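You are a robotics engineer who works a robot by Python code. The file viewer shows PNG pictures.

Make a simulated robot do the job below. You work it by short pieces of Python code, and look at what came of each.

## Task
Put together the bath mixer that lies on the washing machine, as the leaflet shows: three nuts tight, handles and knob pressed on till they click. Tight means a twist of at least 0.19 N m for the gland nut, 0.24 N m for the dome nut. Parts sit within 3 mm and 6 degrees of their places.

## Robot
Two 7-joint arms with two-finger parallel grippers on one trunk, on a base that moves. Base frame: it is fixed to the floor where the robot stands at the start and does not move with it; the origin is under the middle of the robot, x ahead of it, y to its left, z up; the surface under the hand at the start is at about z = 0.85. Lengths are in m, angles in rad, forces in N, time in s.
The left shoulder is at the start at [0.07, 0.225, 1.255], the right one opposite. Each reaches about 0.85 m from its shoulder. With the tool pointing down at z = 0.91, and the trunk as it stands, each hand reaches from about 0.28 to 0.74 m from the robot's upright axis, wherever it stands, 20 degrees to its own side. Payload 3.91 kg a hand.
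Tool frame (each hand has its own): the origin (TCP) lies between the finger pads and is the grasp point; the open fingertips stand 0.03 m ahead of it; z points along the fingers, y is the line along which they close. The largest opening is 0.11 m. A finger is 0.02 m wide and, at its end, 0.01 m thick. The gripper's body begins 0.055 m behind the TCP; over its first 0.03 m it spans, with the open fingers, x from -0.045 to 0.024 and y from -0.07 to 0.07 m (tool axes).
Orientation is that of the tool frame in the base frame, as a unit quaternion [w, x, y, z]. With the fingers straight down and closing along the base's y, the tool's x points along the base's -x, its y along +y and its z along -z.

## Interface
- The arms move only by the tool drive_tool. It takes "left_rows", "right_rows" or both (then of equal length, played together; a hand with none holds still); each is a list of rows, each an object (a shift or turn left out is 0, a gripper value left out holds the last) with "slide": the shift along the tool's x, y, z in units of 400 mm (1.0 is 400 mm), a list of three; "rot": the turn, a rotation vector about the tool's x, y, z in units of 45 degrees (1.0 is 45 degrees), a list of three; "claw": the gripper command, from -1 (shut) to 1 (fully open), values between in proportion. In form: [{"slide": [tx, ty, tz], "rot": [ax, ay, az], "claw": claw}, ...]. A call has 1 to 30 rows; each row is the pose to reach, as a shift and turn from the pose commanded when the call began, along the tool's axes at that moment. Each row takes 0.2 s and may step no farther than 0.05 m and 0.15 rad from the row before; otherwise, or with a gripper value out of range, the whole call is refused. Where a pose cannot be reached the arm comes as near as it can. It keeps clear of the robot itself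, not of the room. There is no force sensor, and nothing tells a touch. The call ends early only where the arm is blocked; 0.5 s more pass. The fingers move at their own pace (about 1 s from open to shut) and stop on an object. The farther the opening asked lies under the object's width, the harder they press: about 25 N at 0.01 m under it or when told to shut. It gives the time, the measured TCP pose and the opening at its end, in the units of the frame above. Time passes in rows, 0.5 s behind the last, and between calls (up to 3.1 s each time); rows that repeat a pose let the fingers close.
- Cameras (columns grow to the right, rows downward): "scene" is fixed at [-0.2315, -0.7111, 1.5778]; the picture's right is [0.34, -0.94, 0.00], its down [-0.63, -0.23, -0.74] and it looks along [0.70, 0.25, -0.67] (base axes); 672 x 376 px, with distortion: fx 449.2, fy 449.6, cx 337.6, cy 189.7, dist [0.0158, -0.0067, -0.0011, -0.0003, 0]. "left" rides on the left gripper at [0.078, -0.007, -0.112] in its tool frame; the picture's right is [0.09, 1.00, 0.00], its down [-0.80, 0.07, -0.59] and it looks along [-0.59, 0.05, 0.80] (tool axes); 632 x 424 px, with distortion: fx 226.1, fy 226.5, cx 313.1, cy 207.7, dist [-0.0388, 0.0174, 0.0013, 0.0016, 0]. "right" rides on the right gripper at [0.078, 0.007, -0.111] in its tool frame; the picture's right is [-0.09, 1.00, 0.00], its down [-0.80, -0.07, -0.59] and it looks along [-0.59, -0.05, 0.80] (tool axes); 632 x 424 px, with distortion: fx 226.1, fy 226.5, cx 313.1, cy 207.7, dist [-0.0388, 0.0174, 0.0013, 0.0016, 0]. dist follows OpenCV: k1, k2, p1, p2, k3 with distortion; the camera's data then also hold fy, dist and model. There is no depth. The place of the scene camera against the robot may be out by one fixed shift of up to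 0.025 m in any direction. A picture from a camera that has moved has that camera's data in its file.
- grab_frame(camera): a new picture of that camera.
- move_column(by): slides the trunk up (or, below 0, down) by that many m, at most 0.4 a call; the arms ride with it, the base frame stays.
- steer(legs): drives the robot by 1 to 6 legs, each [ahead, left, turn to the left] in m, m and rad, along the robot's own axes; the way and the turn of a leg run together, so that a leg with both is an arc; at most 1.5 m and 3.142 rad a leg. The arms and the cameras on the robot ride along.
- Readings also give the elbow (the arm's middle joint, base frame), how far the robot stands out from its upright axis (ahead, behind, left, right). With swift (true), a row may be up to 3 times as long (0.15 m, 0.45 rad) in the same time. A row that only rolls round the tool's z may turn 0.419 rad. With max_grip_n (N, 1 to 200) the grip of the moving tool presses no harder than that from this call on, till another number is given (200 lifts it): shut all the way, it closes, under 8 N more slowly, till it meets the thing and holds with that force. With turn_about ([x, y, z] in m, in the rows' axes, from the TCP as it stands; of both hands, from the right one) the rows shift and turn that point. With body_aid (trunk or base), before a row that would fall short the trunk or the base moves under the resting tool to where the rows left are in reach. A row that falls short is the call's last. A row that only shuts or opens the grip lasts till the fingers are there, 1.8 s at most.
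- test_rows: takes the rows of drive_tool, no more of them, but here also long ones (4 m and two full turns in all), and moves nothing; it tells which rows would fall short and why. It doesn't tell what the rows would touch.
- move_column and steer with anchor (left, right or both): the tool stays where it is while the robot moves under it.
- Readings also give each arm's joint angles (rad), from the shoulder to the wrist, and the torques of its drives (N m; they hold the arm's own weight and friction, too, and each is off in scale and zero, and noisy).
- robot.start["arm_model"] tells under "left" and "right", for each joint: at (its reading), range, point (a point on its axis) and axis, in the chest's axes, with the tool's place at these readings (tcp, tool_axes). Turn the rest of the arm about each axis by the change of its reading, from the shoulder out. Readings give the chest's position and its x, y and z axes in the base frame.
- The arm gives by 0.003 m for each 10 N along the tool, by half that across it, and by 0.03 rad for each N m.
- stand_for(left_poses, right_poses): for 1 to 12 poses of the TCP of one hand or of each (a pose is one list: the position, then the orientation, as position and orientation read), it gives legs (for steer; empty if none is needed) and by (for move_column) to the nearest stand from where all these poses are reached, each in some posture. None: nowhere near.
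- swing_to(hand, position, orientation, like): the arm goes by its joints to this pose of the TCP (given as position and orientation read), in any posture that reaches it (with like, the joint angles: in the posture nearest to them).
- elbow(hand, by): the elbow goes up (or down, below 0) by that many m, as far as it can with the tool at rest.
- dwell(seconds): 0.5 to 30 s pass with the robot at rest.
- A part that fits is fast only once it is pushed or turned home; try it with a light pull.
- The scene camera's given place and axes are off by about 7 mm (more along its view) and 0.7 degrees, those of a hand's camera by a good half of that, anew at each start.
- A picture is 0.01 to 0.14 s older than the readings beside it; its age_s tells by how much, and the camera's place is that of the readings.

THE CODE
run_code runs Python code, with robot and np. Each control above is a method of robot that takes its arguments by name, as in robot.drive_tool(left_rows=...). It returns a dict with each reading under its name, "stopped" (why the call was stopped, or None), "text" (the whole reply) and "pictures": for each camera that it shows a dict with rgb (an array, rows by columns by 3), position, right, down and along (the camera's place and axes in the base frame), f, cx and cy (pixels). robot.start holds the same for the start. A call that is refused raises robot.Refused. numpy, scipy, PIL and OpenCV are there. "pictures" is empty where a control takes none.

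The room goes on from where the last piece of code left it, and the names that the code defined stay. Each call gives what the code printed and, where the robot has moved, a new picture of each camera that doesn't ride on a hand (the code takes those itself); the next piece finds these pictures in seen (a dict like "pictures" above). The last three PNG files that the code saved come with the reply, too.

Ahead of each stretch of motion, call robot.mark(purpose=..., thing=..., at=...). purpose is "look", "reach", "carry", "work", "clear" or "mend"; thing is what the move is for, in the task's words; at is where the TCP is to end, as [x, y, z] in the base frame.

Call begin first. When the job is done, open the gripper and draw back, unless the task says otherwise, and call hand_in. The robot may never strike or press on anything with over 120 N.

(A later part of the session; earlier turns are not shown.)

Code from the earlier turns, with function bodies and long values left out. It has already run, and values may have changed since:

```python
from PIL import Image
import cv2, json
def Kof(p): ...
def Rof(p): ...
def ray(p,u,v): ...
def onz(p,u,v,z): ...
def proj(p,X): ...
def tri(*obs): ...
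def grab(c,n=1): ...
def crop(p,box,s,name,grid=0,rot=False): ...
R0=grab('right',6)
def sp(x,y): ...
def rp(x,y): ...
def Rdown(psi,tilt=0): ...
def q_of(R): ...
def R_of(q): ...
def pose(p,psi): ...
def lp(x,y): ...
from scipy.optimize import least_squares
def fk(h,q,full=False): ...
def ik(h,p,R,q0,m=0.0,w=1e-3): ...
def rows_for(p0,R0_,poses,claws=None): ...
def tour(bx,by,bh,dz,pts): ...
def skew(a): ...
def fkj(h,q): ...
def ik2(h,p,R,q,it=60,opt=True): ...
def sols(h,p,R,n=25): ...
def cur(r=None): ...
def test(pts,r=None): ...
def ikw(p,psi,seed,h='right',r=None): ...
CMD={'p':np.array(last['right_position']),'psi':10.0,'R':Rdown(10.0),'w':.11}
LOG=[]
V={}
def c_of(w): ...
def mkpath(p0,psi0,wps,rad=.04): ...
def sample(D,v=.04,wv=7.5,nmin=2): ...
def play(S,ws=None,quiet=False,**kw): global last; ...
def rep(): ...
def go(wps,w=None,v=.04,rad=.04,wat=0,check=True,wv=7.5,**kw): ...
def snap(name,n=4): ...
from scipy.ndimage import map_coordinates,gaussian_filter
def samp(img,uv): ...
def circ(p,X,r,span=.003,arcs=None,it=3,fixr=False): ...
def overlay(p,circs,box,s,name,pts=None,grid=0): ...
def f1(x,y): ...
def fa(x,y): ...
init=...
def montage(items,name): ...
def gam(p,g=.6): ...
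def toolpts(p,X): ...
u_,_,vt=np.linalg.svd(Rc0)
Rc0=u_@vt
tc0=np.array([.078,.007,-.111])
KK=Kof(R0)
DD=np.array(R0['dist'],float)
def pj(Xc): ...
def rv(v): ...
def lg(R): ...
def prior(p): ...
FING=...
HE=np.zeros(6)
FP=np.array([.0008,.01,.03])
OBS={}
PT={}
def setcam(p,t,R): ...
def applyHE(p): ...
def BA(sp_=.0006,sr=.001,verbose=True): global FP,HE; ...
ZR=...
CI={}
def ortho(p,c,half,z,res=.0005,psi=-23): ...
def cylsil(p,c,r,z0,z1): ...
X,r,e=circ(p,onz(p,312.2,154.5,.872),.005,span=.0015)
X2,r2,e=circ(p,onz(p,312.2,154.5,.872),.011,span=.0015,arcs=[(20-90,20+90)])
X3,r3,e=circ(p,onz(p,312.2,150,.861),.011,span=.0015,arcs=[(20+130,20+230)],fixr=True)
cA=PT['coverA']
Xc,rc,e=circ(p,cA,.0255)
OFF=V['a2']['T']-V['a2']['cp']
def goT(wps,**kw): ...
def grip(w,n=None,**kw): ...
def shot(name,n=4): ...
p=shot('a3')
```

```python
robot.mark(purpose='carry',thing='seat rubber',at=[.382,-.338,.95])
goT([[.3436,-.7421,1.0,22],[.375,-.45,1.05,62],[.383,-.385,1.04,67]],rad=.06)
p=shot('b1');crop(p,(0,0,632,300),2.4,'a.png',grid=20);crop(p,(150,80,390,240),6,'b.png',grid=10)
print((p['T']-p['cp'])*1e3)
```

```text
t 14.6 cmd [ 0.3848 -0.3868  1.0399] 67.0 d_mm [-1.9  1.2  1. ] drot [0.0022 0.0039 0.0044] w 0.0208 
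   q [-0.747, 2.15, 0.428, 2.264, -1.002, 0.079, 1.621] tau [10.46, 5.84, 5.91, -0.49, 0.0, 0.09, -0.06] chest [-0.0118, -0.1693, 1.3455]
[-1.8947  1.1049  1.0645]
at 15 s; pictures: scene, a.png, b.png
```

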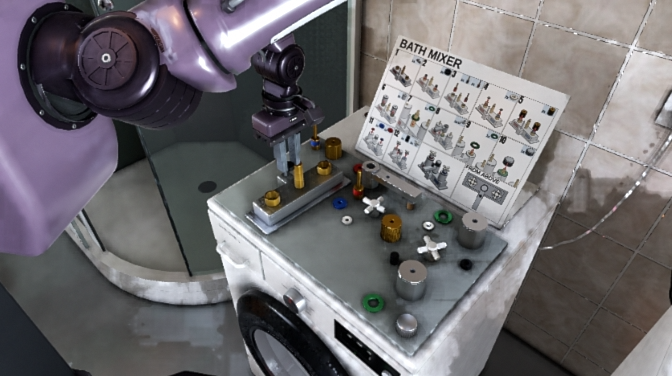

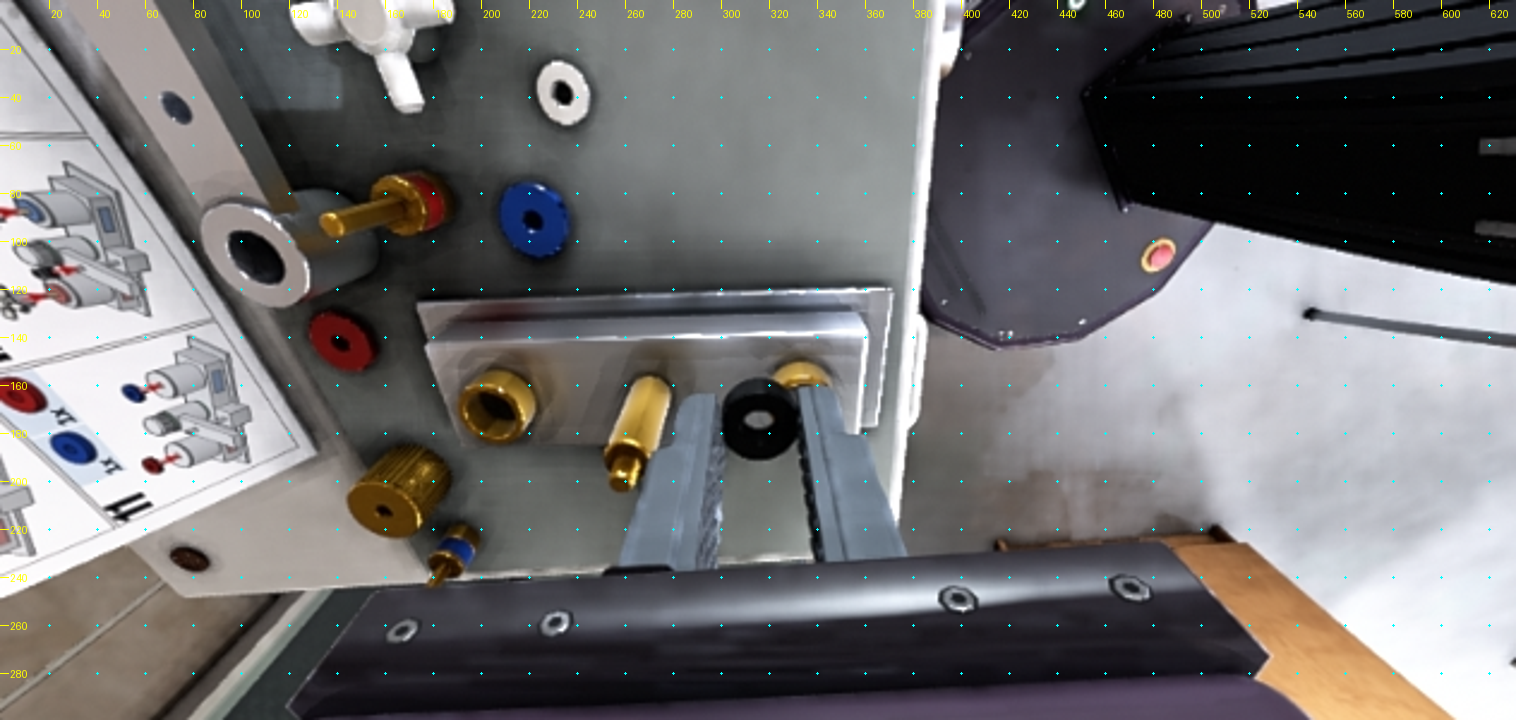

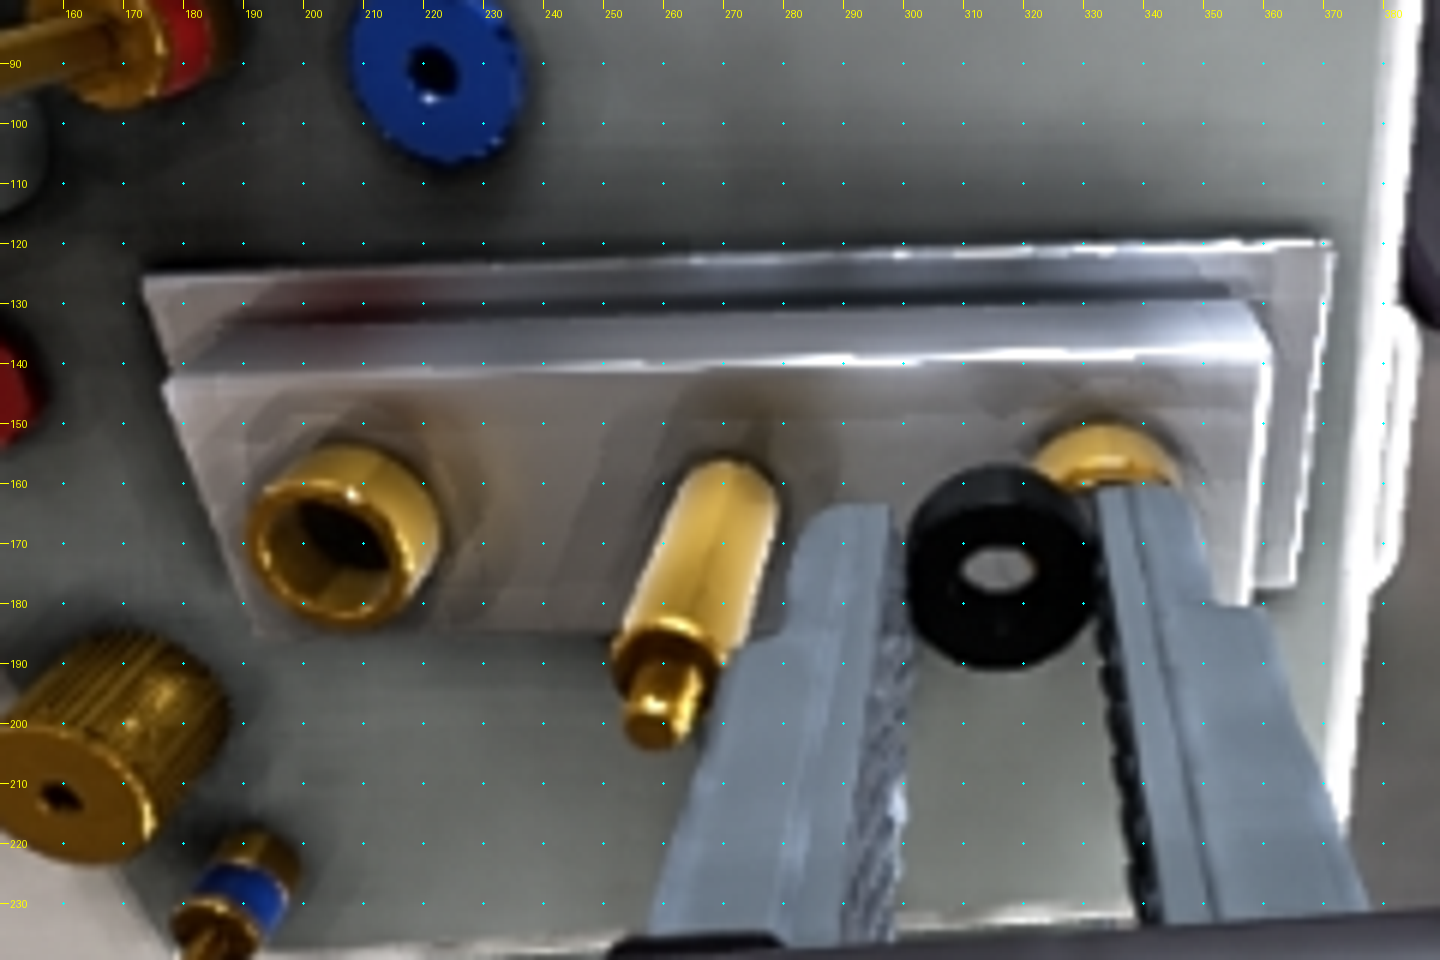

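```python
OFF=np.array([-.0017,.0016,.001])
goT([[.381,-.339,1.025,67]])
p=shot('b2');crop(p,(0,0,632,300),2.4,'a.png',grid=20);crop(p,(130,70,370,230),6,'b.png',grid=10)
print((p['T']-p['cp'])*1e3)
crop(R0,(310,110,410,240),8,'c.png',grid=10)
```

```text
t 15.8 cmd [ 0.3827 -0.3406  1.024 ] 67.0 d_mm [-4.   2.5  1.4] drot [-0.0005  0.0044 -0.    ] w 0.0208 
   q [-0.909, 2.321, 0.552, 2.248, -0.923, 0.054, 1.792] tau [11.84, 3.3, 5.53, 0.12, -0.07, 0.1, -0.07] chest [-0.0113, -0.1695, 1.3452]
[-3.5527  2.5908  0.6712]
at 16 s; pictures: scene, a.png, b.png, c.png
```

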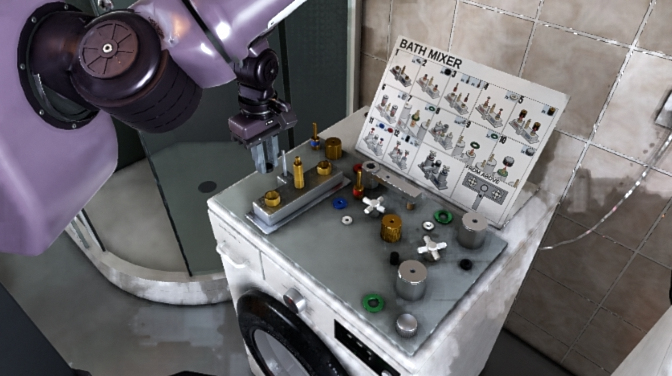

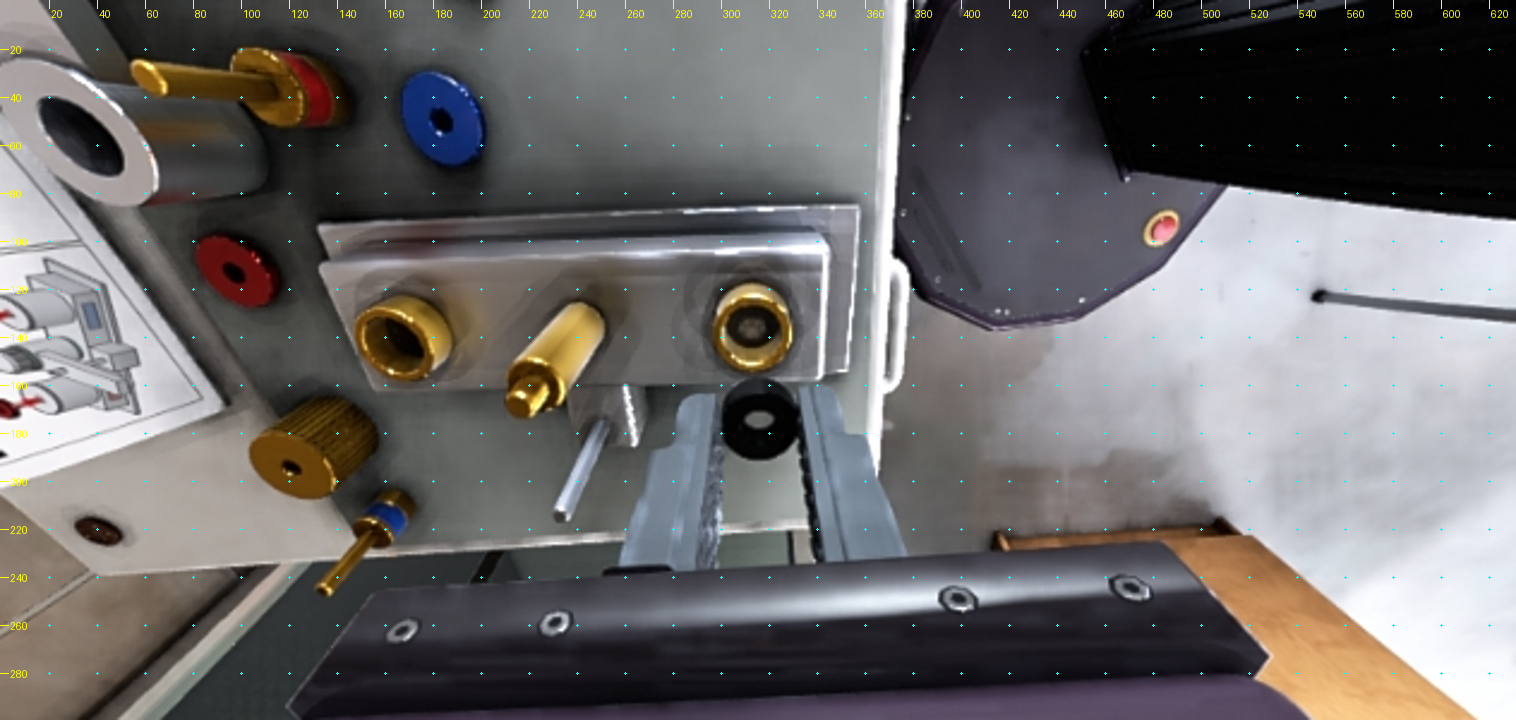

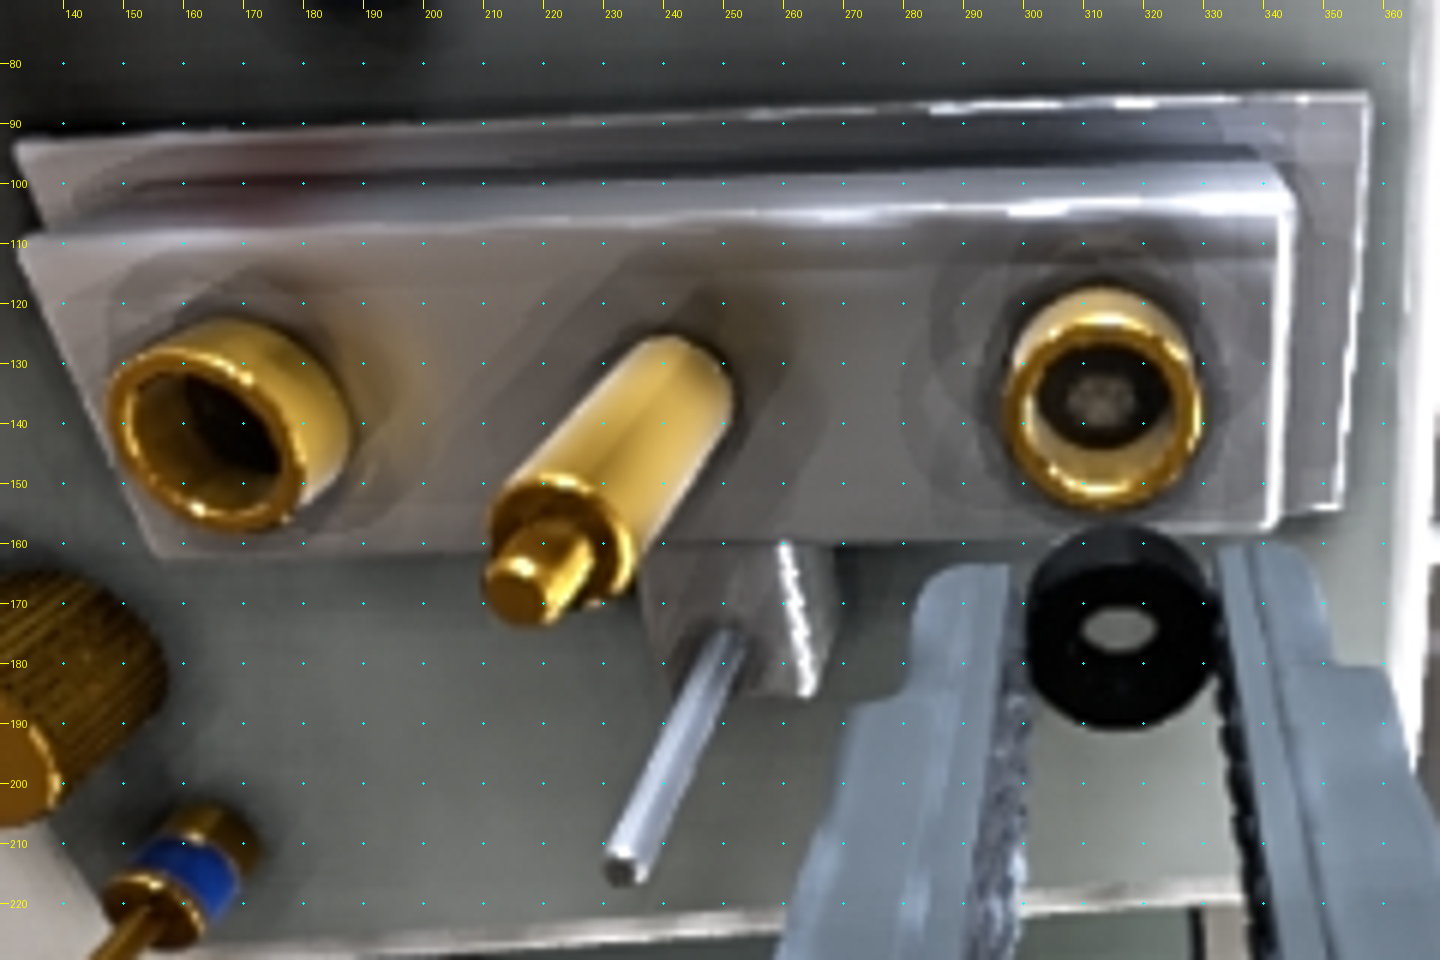

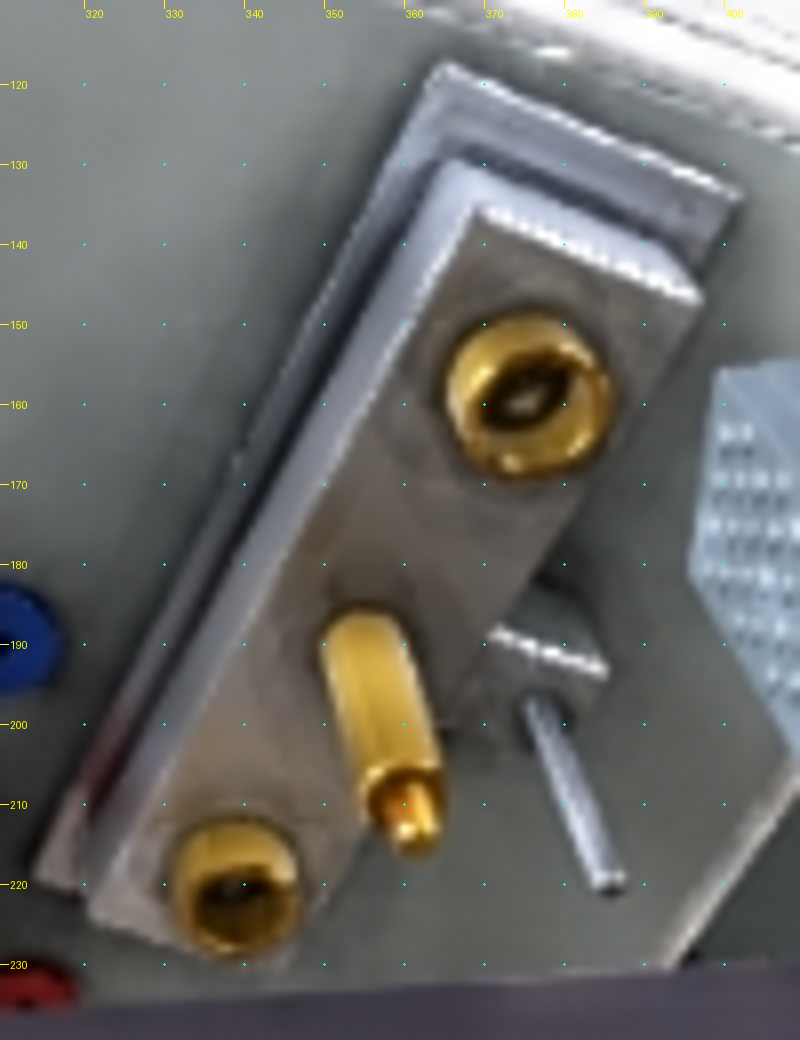

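```python
def edges(p,X,r,arc,span,img=None,step=5):
    img=p['rgb'].astype(float) if img is None else img;d=np.array(X[:2])-p['position'][:2];a0=np.arctan2(d[1],d[0])
    th=a0+np.radians(np.concatenate([np.arange(a,b+.1,step) for a,b in arc]));U=np.c_[np.cos(th),np.sin(th),0*th]
    s=np.linspace(-span,span,33);P=np.array(X)+U[:,None,:]*(r+s)[None,:,None]
    I=samp(img,proj(p,P.reshape(-1,3))).reshape(len(th),33,3);G=gaussian_filter(np.linalg.norm(np.gradient(I,axis=1),axis=2),(0,.8));Gw=G*np.exp(-.7*(s/span)**2)
    j=Gw[:,1:-1].argmax(1)+1;ii=np.arange(len(th));a,b,c=G[ii,j-1],G[ii,j],G[ii,j+1];off=np.clip(.5*(a-c)/np.minimum(a-2*b+c,-1e-9),-1,1)
    E=np.array(X)+U*(r+s[j]+off*(s[1]-s[0]))[:,None];return E,np.sqrt(np.minimum(b/np.median(b),1.3))
FAR=[(-85,85)];NEAR=[(95,265)];ALL=[(0,355)]
def mfit(p,xy,cs,span=.0018,it=3,free=(),g=.6):
    img=255*(p['rgb']/255.)**g;xy=np.array(xy[:2],float);rs=np.array([c[0] for c in cs],float);free=list(free)
    for k in range(it):
        Es=[edges(p,[*xy,c[1]],r,c[2],span,img) for c,r in zip(cs,rs)]
        def f(x):
            rr=rs.copy();rr[free]=x[2:];return np.concatenate([w*(np.linalg.norm(E[:,:2]-x[:2],axis=1)-r)*1e3 for (E,w),r in zip(Es,rr)])
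        x=least_squares(f,np.r_[xy,rs[free]],loss='cauchy',f_scale=.25,x_scale=.001).x;xy=x[:2];rs[free]=x[2:];span=max(.001,span*.75)
    return xy,rs,round(float(np.median(np.abs(f(x)))),2)
def addobs(v,k,uv=None,r=None,z=None,sd=.3):
    OBS.setdefault(v,{})
    if r is None: OBS[v][k]=(*uv,sd);return
    z=z or PT[k][2];X0=PT[k] if uv is None else onz(V[v],*uv,z);X,r,e=circ(V[v],X0,r);OBS[v][k]=(*proj(V[v],X)[0],sd);print(v,k,X,round(r,4),round(e,2))
for v,k,uv in [('R0','posttop',(361.3,213.8)),('b1','posttop',(258.6,200.2)),('b2','posttop',(215.5,169)),('R0','pintop',(385.6,219.6)),('b2','pintop',(233.5,214.2)),('R0','plNR',(365,117.3)),('b1','plNR',(371.3,120)),('b2','plNR',(357.3,85.5)),('R1','plNR',(411.3,92)),('R0','plFR',(313.8,219)),('b1','plFR',(173.5,126)),('b2','plFR',(132.5,93.7)),('R1','plFR',(341,182.3)),('R0','bdNR',(369,135.5)),('b1','bdNR',(360.3,137.8)),('b2','bdNR',(343.8,103)),('b1','glandB',(159.6,212.4)),('b2','glandB',(120.8,194.5)),('R1','glandB',f1(928,1102)),('R1','spouthole',f1(629,932)),('b1','spouthole',fa(177,107)),('R0','spouthole',rp(651,887)),('b1','stemRtop',fa(331,224)),('b2','stemRtop',fa(146,76)),('R1','stemRtop',f1(764,906)),('R0','stemRtop',rp(743,864))]:
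    addobs(v,k,uv,sd=.6)
addobs('b1','washA',fa(563,92),.011,.867);addobs('b1','blue',fa(534,220),.016,.867);addobs('b2','blue',fa(442,120),.016,.867);addobs('b1','red',fa(341,342),.016,.867);addobs('b2','red',fa(235,272),.016,.867)
addobs('a3','coverA',None,.0255)
SEAT=lambda z:[(.016,z,FAR),(.0122,z,NEAR)]
for v,k,uv in [('b2','seatN',(313.3,138.3)),('b2','seatF',(163.7,142.7)),('b1','seatF',(205,171.7)),('R0','seatN',(376.8,160.8)),('R0','seatF',(339.3,222.5)),('R1','seatF',f1(946,930)),('R1','seatN',f1(1184,655))]:
    xy,rs,e=mfit(V[v],onz(V[v],*uv,.916),SEAT(.916),free=(0,1) if v[0]=='b' else ());u=proj(V[v],[*xy,.916])[0];print(v,k,xy,rs,e,(u-uv).round(1));OBS[v][k]=(*u,.3 if v[0]=='b' else .5)
BA()
```

```text
b1 washA [ 0.4177 -0.495   0.867 ] 0.0109 0.09
b1 blue [ 0.4612 -0.4626  0.867 ] 0.016 0.21
b2 blue [ 0.4593 -0.4623  0.867 ] 0.0157 0.17
b1 red [ 0.5951 -0.4666  0.867 ] 0.0156 0.19
b2 red [ 0.5922 -0.4661  0.867 ] 0.0157 0.14
a3 coverA [ 0.289  -0.6634  0.9166] 0.0257 0.11
b2 seatN [ 0.3806 -0.3377] [0.0161 0.0115] 0.11 [0.2 0. ]
b2 seatF [ 0.5166 -0.4047] [0.0149 0.0124] 0.15 [-0.4  1.3]
b1 seatF [ 0.5146 -0.4053] [0.0166 0.012 ] 0.26 [ 1.  -0.9]
R0 seatN [ 0.3805 -0.3382] [0.016  0.0122] 0.08 [-0.2 -0.7]
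R0 seatF [ 0.5165 -0.405 ] [0.016  0.0122] 0.14 [0.1 0.2]
R1 seatF [ 0.5169 -0.4046] [0.016  0.0122] 0.14 [ 0.4 -0.2]
R1 seatN [ 0.3818 -0.3385] [0.016  0.0122] 0.18 [ 0.6 -0.5]
HE [-0.004  -0.0025  0.0004 -0.0003  0.0085 -0.0018] sd [0.0005 0.0003 0.0008 0.0017 0.0017 0.0015] FP [0.0008 0.0097 0.03  ] fing rms 0.63
R0 dv [ 0.   0.2  0.2  0.1 -0.   0.2] rms 0.53 T-cmd  
R1 dv [ 0.   0.1 -0.2  0.  -0.   0.8] rms 0.59 T-cmd [ 0.  -0.3 -0.2] [1.1 2.6 1.5]
a1 dv [ 0.1 -0.1 -0.  -0.1 -0.1 -1. ] rms 0.37 T-cmd [-0.2  2.1  1.7] [-3.3  5.5  1.3]
a2 dv [-0.2  0.5  0.1  0.1  0.2 -0.1] rms 0.24 T-cmd [-2.1  2.   0.1] [0.2 3.7 0.7]
b1 dv [-0.6 -0.   0.1  0.2  0.6 -0.5] rms 0.96 T-cmd [-2.5  1.1  1.2] [1.3 5.  2.5]
b2 dv [ 0.3 -0.3  0.1 -0.5 -0.6  0.4] rms 0.7 T-cmd [-3.2  2.3  0.8] [-1.5  4.6  1.1]
a3 dv [ 0.3 -0.4 -0.4 -0.1 -0.1  0. ] rms 0.06 T-cmd [-1.2  1.9  1.6] [ 3.  -0.9  0.3]
   bdNR [ 0.3413 -0.3502  0.8982] [0.6 1.  2.8]
   blue [ 0.4597 -0.4631  0.8678] [0.6 0.6 1.3]
   coverA [ 0.2891 -0.6645  0.9169] [0.5 0.5 1. ]
   coverB [ 0.4515 -0.7507  0.9206] [1.8 2.  3.7]
   crossA [ 0.381  -0.684   0.8959] [0.9 0.8 2.1]
   crossB [ 0.4588 -0.5439  0.8909] [2.8 1.2 5.2]
   glandB [ 0.6289 -0.3854  0.9008] [3.9 1.1 3.5]
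   greenA [ 0.2356 -0.6096  0.8649] [0.5 0.5 1. ]
   greenB [ 0.4992 -0.6896  0.8644] [1.4 0.7 2.4]
   pintop [ 0.4715 -0.3265  0.9692] [6.1 3.6 8. ]
   plFR [ 0.5418 -0.4617  0.8645] [2.4 0.8 3.4]
   plNR [ 0.3202 -0.3515  0.8638] [0.6 0.9 2.8]
   posttop [ 0.449  -0.3715  0.9775] [1.8 1.  2.8]
   red [ 0.5956 -0.4673  0.8647] [1.8 0.8 2.2]
   rubA [ 0.3447 -0.7415  0.867 ] [0.6 0.5 1.4]
   rubB [ 0.3824 -0.7554  0.8666] [0.7 0.7 1.7]
   seatF [ 0.5132 -0.4054  0.9197] [1.8 0.7 2.5]
   seatN [ 0.3812 -0.3375  0.9137] [0.8 1.1 3. ]
   spouthole [ 0.5347 -0.5521  0.9089] [2.5 1.4 3.4]
   stemRtop [ 0.4992 -0.4951  0.9366] [1.4 0.8 1.9]
   washA [ 0.4171 -0.4957  0.8658] [0.6 0.6 1.2]
   washB [ 0.4608 -0.6649  0.8669] [1.2 0.7 2.2]
at 16 s; pictures: none, as the robot has not moved
```

```python
def inhand(p,cs,free=(),xy0=(0,0),span=.0018):
    # cs: (radius, tool z, arcs); returns the axis in tool x,y
    q=dict(p);F=np.diag([-1.,1,-1]);Rc=F@rv(HE[3:])@Rc0;q['position']=F@(tc0+HE[:3]);q['right'],q['down'],q['along']=Rc.T
    xy,rs,e=mfit(q,(-xy0[0],xy0[1]),[(r,-z,a) for r,z,a in cs],free=free,span=span);return np.array([-xy[0],xy[1]]),rs,e
print('tcp z at grip',V['a3']['T'])
RUB=lambda zb:[(.011,zb-.010,[(-60,60)]),(.011,zb,[(130,230)])]
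for v in ['b1','b2']: print(inhand(V[v],RUB(.035)),inhand(V[v],RUB(.035)[:1]),inhand(V[v],RUB(.035)[1:]))
for z in [.914,.917,.920]: print(z,mfit(V['b2'],[.3806,-.3377],[(.016,z,FAR),(.012,z,NEAR)]))
OFF=V['b2']['T']-V['b2']['cp']
goT([[.3806,-.3380,.963,67]],v=.025)
p=shot('b3');crop(p,(265,120,365,220),11,'b.png',grid=10);print((p['T']-p['cp'])*1e3,p['T'])
```

```text
tcp z at grip [ 0.3441 -0.742   0.8961]
(array([0.0008, 0.0001]), array([0.011, 0.011]), 0.21) (array([0.001 , 0.0001]), array([0.011]), 0.07) (array([0.0001, 0.0002]), array([0.011]), 0.05)
(array([0.0009, 0.0001]), array([0.011, 0.011]), 0.19) (array([0.001 , 0.0001]), array([0.011]), 0.1) (array([0.0001, 0.0002]), array([0.011]), 0.02)
0.914 (array([ 0.3814, -0.3372]), array([0.016, 0.012]), 0.14)
0.917 (array([ 0.3809, -0.3381]), array([0.016, 0.012]), 0.18)
0.92 (array([ 0.3807, -0.339 ]), array([0.016, 0.012]), 0.21)
t 17.3 cmd [ 0.3838 -0.3403  0.9622] 67.0 d_mm [-2.3  1.9  2. ] drot [-0.0016  0.0061 -0.    ] w 0.0208 
   q [-1.108, 2.386, 0.527, 2.142, -0.798, -0.061, 1.756] tau [12.61, 2.9, 5.19, 0.61, -0.01, 0.11, -0.08] chest [-0.0111, -0.1693, 1.3452]
[-1.6547  1.9265  1.5493] [ 0.3822 -0.3383  0.9638]
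at 17 s; pictures: scene, b.png
```

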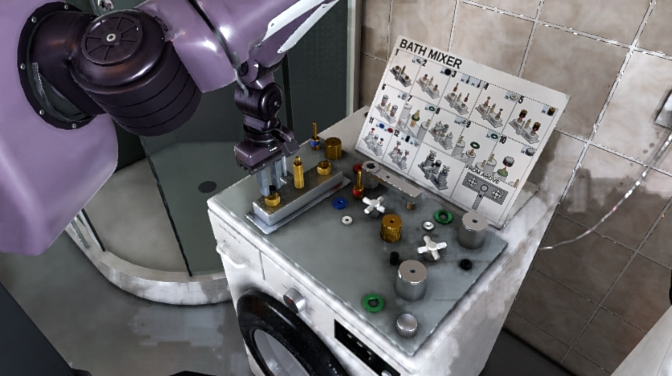

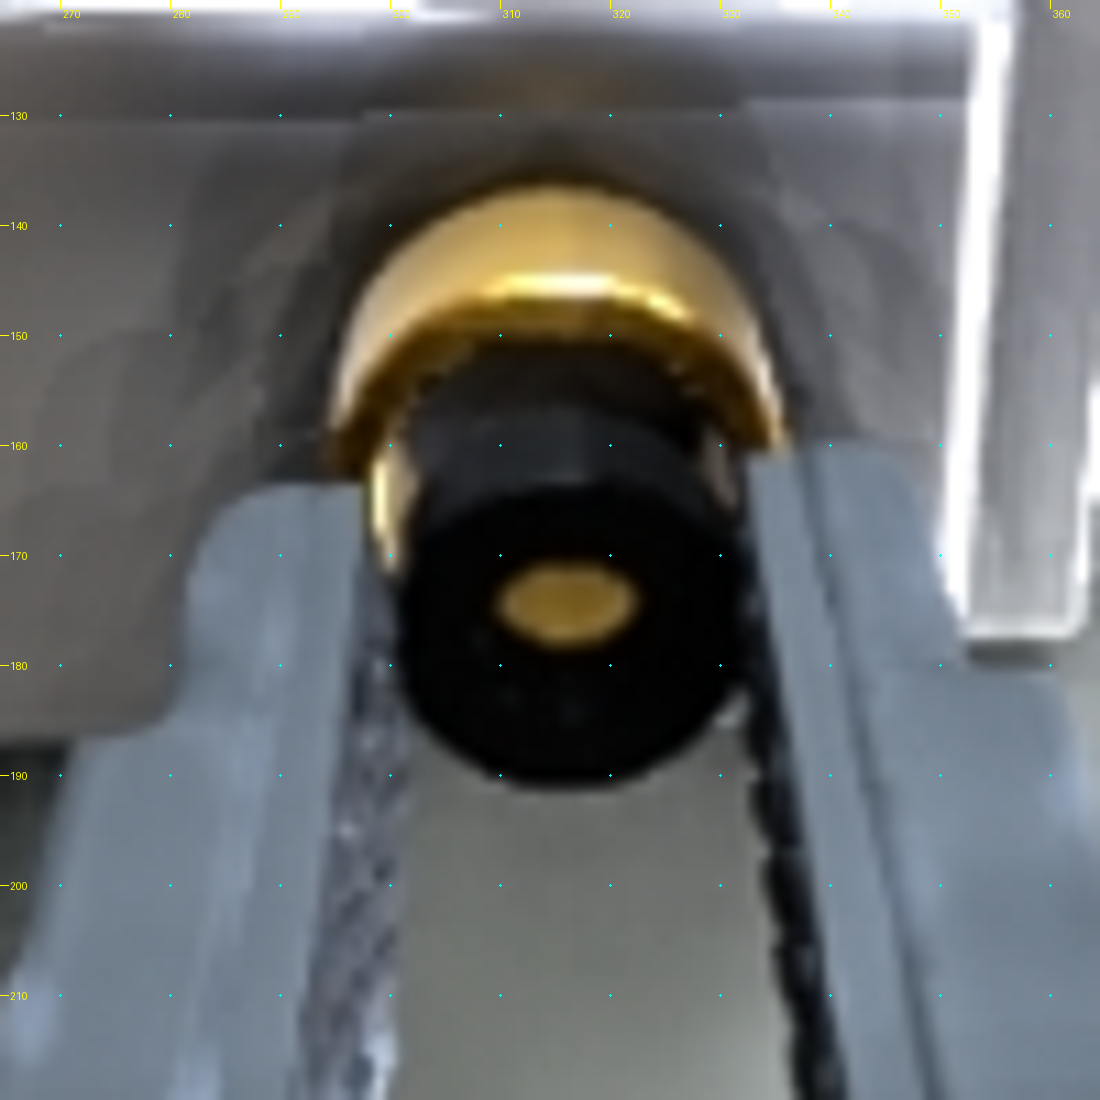

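```python
p=V['b3']
for z in [.914,.917,.920]:
    print(z,'rim',mfit(p,[.3809,-.338],[(.012,z,[(125,235)])],free=()),'F',mfit(p,[.515,-.405],[(.016,z,FAR),(.012,z,NEAR)]))
for z in [.896,.899,.902]: print(z,'foot',mfit(p,[.3809,-.338],[(.016,z,NEAR)],free=(0,)),mfit(V['b2'],[.3809,-.338],[(.016,z,NEAR)],free=(0,)))
overlay(p,[([*PT['seatN'][:2],.917],.016),([.515,-.405,.917],.016)],(0,40,400,260),3.6,'a.png',pts=[PT[k] for k in ['plNR','plFR','bdNR','posttop','red','glandB','pintop']],grid=10)
```

```text
0.914 rim (array([ 0.3796, -0.3382]), array([0.012]), 0.19) F (array([ 0.5159, -0.4044]), array([0.016, 0.012]), 0.26)
0.917 rim (array([ 0.3791, -0.3392]), array([0.012]), 0.19) F (array([ 0.5167, -0.405 ]), array([0.016, 0.012]), 0.26)
0.92 rim (array([ 0.3822, -0.3395]), array([0.012]), 0.29) F (array([ 0.514 , -0.4053]), array([0.016, 0.012]), 0.22)
0.896 foot (array([ 0.3833, -0.3366]), array([0.0165]), 0.05) (array([ 0.3819, -0.3369]), array([0.0163]), 0.08)
0.899 foot (array([ 0.3827, -0.3378]), array([0.0163]), 0.05) (array([ 0.3815, -0.3377]), array([0.0161]), 0.08)
0.902 foot (array([ 0.3822, -0.3389]), array([0.016]), 0.05) (array([ 0.381 , -0.3386]), array([0.0159]), 0.08)
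at 17 s; pictures: a.png
```

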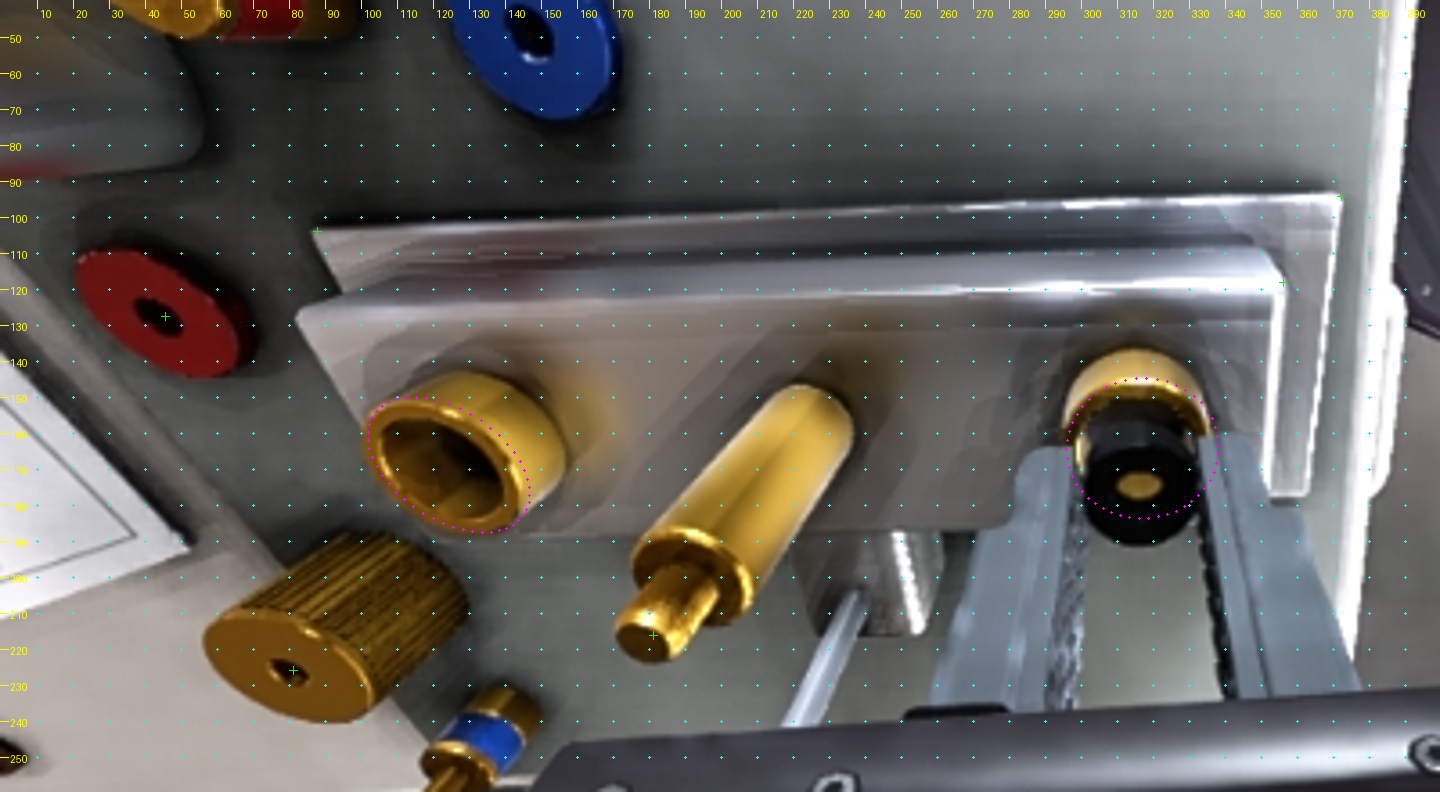

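```python
def rel(d,dpsi=0,**kw): return go([np.r_[CMD['p']+np.array(d),CMD['psi']+dpsi]],**kw)
rel([.0006,.0006,-.0155],v=.01)
p=shot('b4');crop(p,(265,120,365,220),11,'b.png',grid=10);print((p['T']-p['cp'])*1e3,p['T'])
print(mfit(p,[.3815,-.338],[(.0162,.900,[(110,250)])]),inhand(p,RUB(.035)[:1]))
```

```text
t 18.4 cmd [ 0.3844 -0.3397  0.9467] 67.0 d_mm [-2.9  3.9  3.8] drot [ 0.0011  0.0055 -0.    ] w 0.0209 
   q [-1.154, 2.403, 0.527, 2.112, -0.771, -0.077, 1.751] tau [10.76, 2.28, 3.5, 1.01, 0.16, 0.04, -0.09] chest [-0.0136, -0.1689, 1.3452]
[-2.526   3.6744  3.9358] [ 0.3819 -0.336   0.9507]
(array([ 0.3821, -0.3368]), array([0.0162]), 0.04) (array([0.0004, 0.0001]), array([0.011]), 0.08)
at 18 s; pictures: scene, b.png
```

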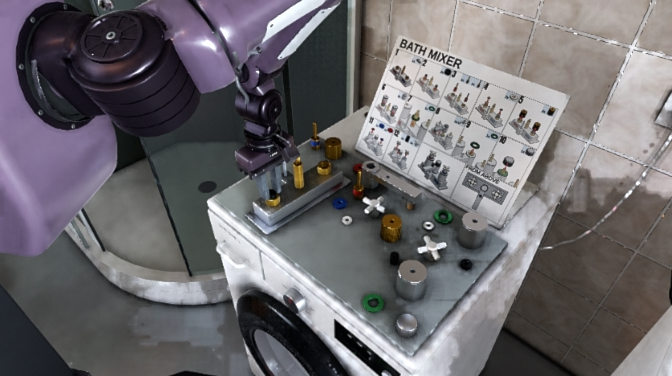

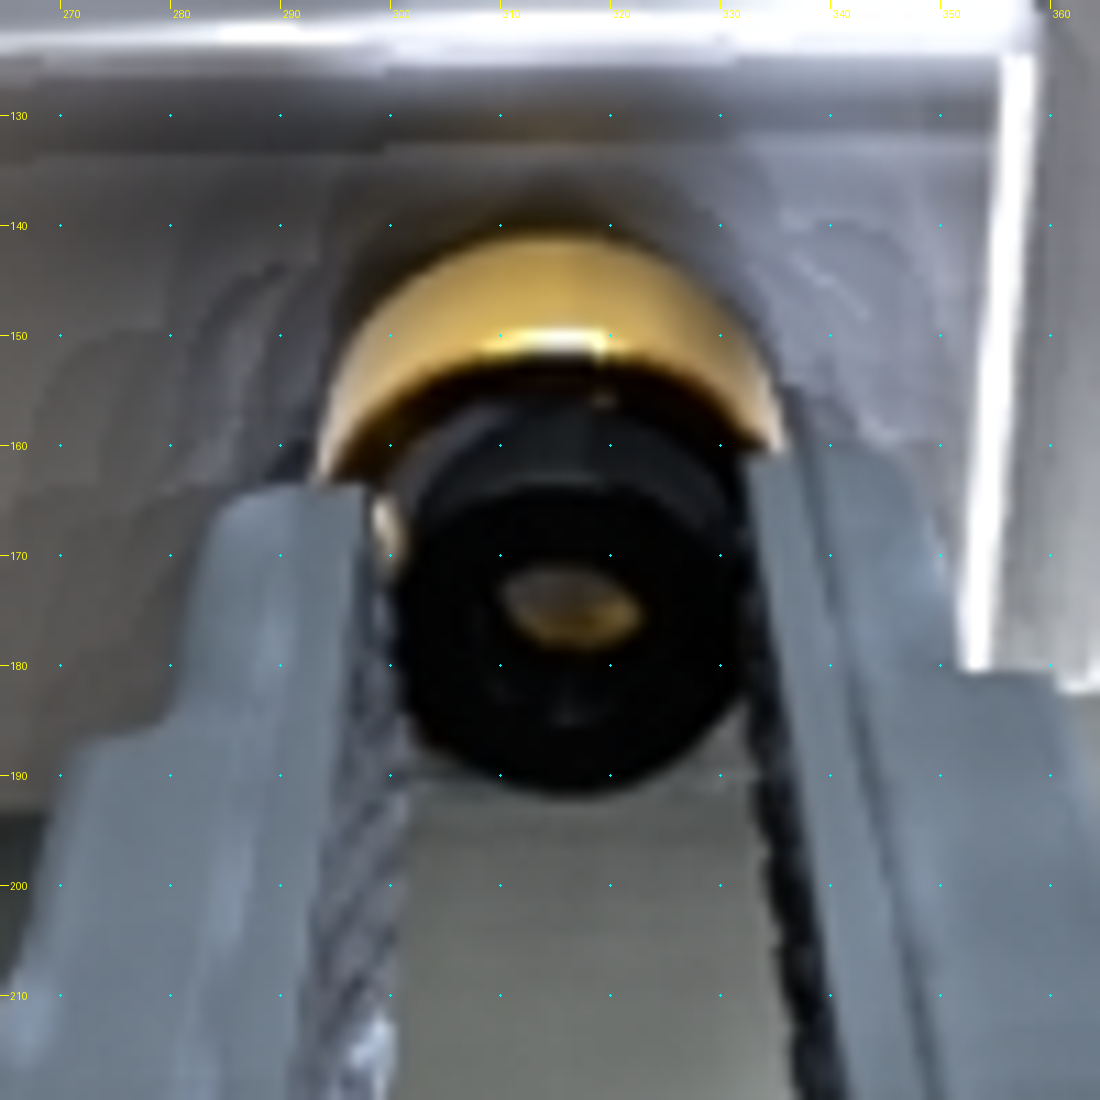

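```python
for cp,psi,r in LOG:
    C=np.array(r['chest axes']).T;c=np.array(r['chest position']);T,A,J,P=fkj('right',np.array(r['right_joint angles']))
    print(r['time_s'],c,C[:,2],r['robot x, y, heading'],r['trunk travel left (down, up)'],'fk-cmd',((C@T+c-cp)*1e3).round(1),'read-cmd',((np.array(r['right_position'])-cp)*1e3).round(1))
montage([(gam(V['b3']),(285,135,345,200),11),(gam(V['b4']),(285,135,345,200),11)],'a.png')
```

```text
6.2 [-0.0123 -0.1707  1.3451] [ 0.0037 -0.0022  1.    ] [-0.0186, -0.1643, 0.174] [-0.84, 0.1] fk-cmd [-3.1  3.8  3.4] read-cmd [-1.4  2.   1.2]
8.0 [-0.0124 -0.1707  1.3451] [ 0.0036 -0.0021  1.    ] [-0.0186, -0.1643, 0.174] [-0.84, 0.1] fk-cmd [-4.5  3.   2.6] read-cmd [-2.1  2.1 -0.4]
9.4 [-0.0122 -0.1709  1.3451] [ 0.0037 -0.0023  1.    ] [-0.0186, -0.1643, 0.174] [-0.84, 0.1] fk-cmd [-3.2  4.2  2.7] read-cmd [-1.1  2.5  1.4]
10.9 [-0.0123 -0.1709  1.3451] [ 0.0036 -0.0023  1.    ] [-0.0186, -0.1643, 0.174] [-0.84, 0.1] fk-cmd [-3.4  3.   3.5] read-cmd [-1.1  2.6  1.6]
14.6 [-0.0118 -0.1693  1.3455] [ 0.004  -0.0013  1.    ] [-0.0186, -0.1643, 0.174] [-0.84, 0.1] fk-cmd [-4.9  3.7  2.8] read-cmd [-1.9  1.2  1. ]
15.8 [-0.0113 -0.1695  1.3452] [ 0.0042 -0.0008  1.    ] [-0.0186, -0.1643, 0.174] [-0.84, 0.1] fk-cmd [-5.   3.6  2.7] read-cmd [-4.   2.5  1.4]
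17.3 [-0.0111 -0.1693  1.3452] [ 0.0043 -0.0007  1.    ] [-0.0186, -0.1643, 0.174] [-0.84, 0.1] fk-cmd [-4.1  3.5  3.4] read-cmd [-2.3  1.9  2. ]
18.4 [-0.0136 -0.1689  1.3452] [ 0.0037 -0.0006  1.    ] [-0.0186, -0.1643, 0.174] [-0.84, 0.1] fk-cmd [-6.5  4.3  5.6] read-cmd [-2.9  3.9  3.8]
at 18 s; pictures: a.png
```

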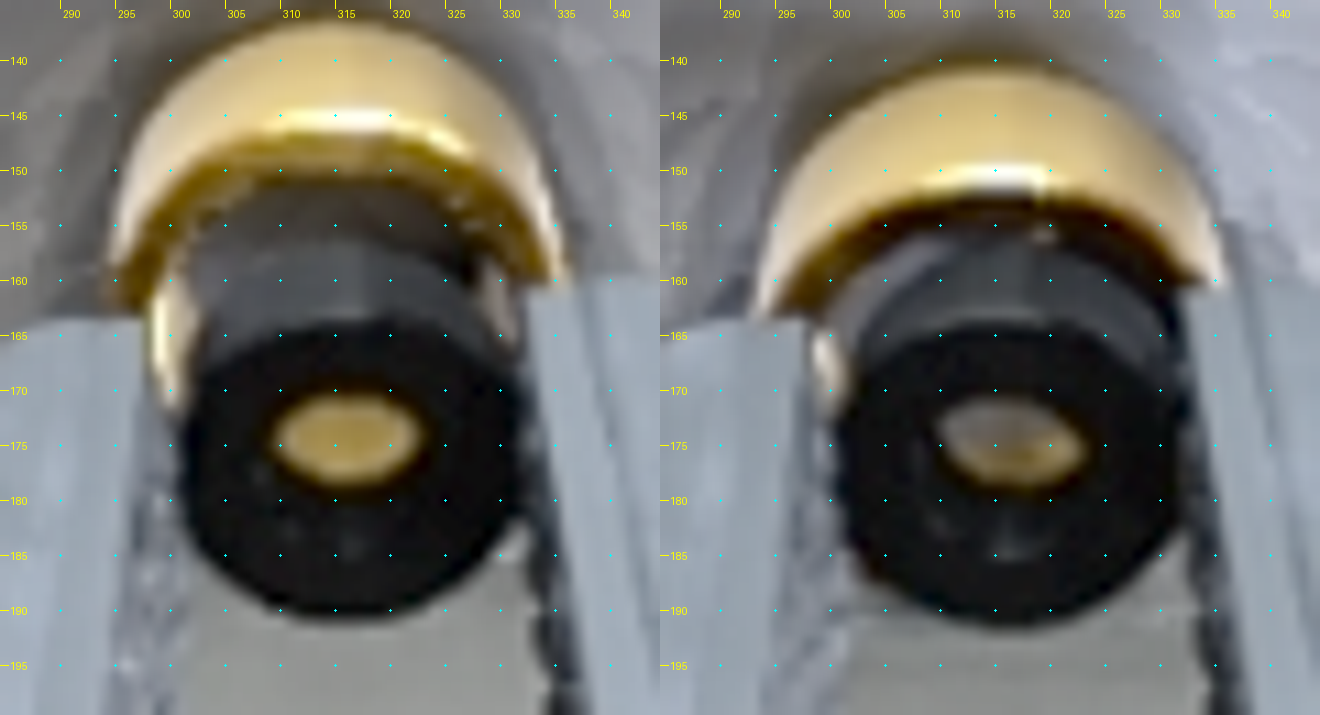

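```python
def intool(p,X): return p['R'].T@(np.array(X)-p['T'])
def seatoff(p,xy,z=.917):
    s,_,e=mfit(p,xy,[(.0162,.900,[(110,250)])]);return (intool(p,[*s,z])*1e3).round(2),e
c=CMD['p'].copy();d=np.array([.0008,-.0004,0])
play(np.array([[*(c+[.0003,-.0002,.003]),67],[*(c+d+[0,0,.003]),67],[*(c+d+[0,0,.0015]),67],[*(c+d),67]]))
p=shot('b5');montage([(gam(V['b4']),(285,135,345,200),11),(gam(p),(285,135,345,200),11)],'a.png');print((p['T']-p['cp'])*1e3,p['T'])
print(seatoff(V['b3'],[.382,-.338]),seatoff(V['b4'],[.382,-.337]),seatoff(p,[.382,-.338]),inhand(p,RUB(.035)[:1]))
```

```text
t 19.6 cmd [ 0.3852 -0.3401  0.9467] 67.0 d_mm [-2.1  2.   1.7] drot [-0.0016  0.0061 -0.    ] w 0.0202 
   q [-1.159, 2.405, 0.524, 2.107, -0.766, -0.082, 1.745] tau [12.27, 2.67, 4.82, 1.09, 0.0, -0.13, 0.02] chest [-0.012, -0.168, 1.346]
[-2.2181  1.7983  1.8248] [ 0.383  -0.3383  0.9485]
(array([-0.5 , -0.51, 46.76]), 0.03) (array([ 0.68, -0.7 , 33.65]), 0.04) (array([-0.21,  0.54, 31.54]), 0.09) (array([-0.0007, -0.0002]), array([0.011]), 0.12)
at 20 s; pictures: scene, a.png
```

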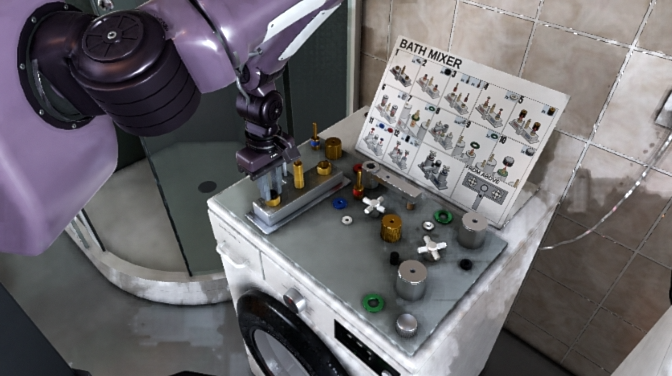

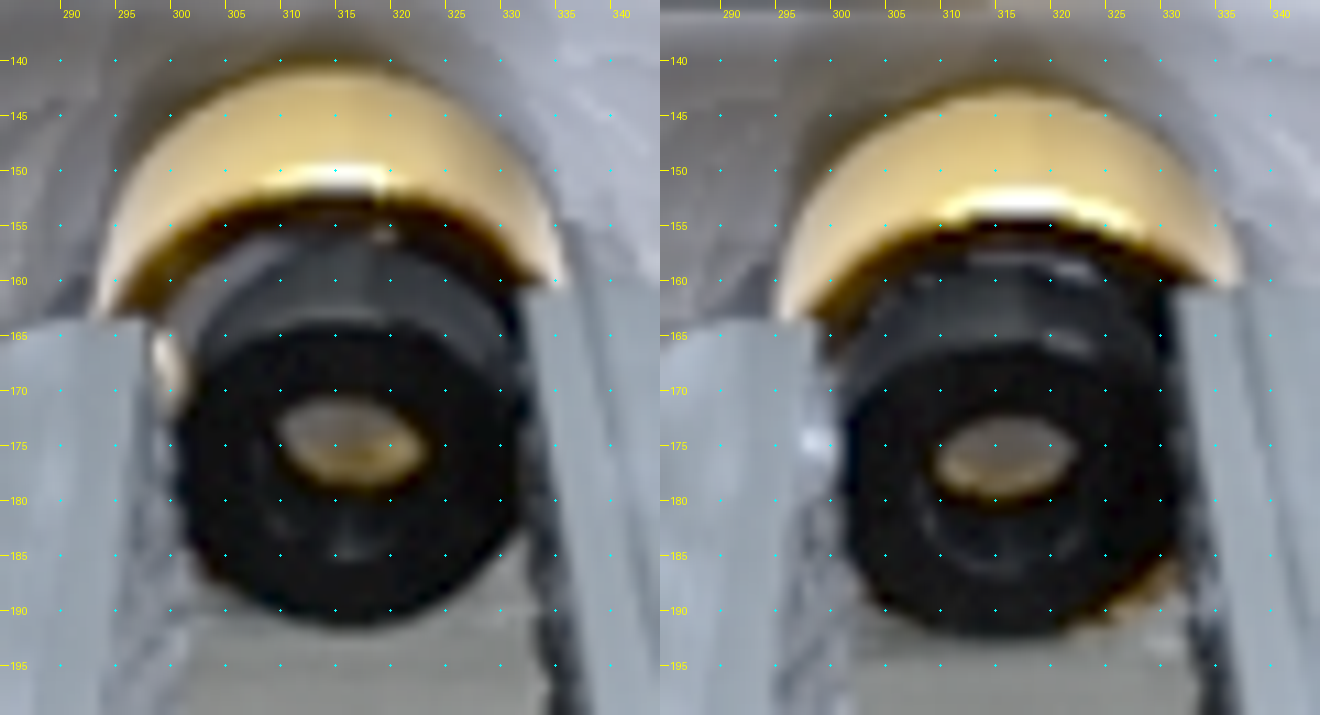

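```python
c=CMD['p'].copy();d=np.array([-.00045,.0002,0])
play(np.array([[*(c+d),67],[*(c+d+[0,0,-.001]),67]]))
p=shot('b6');montage([(gam(V['b5']),(285,135,345,200),11),(gam(p),(285,135,345,200),11)],'a.png');print((p['T']-p['cp'])*1e3,p['T'])
print(seatoff(p,[.382,-.338]),inhand(p,RUB(.035)[:1]))
```

```text
t 20.3 cmd [ 0.3848 -0.3399  0.9457] 67.0 d_mm [-1.8  1.9  2.7] drot [-0.0011  0.0017 -0.    ] w 0.0202 
   q [-1.161, 2.405, 0.524, 2.108, -0.766, -0.086, 1.745] tau [10.77, 2.78, 4.17, 0.73, 0.19, 0.02, 0.01] chest [-0.0123, -0.168, 1.3461]
[-1.9096  1.9985  3.0768] [ 0.3829 -0.3379  0.9488]
(array([-0.28,  0.42, 31.79]), 0.06) (array([-0.0006, -0.    ]), array([0.011]), 0.11)
at 20 s; pictures: scene, a.png
```

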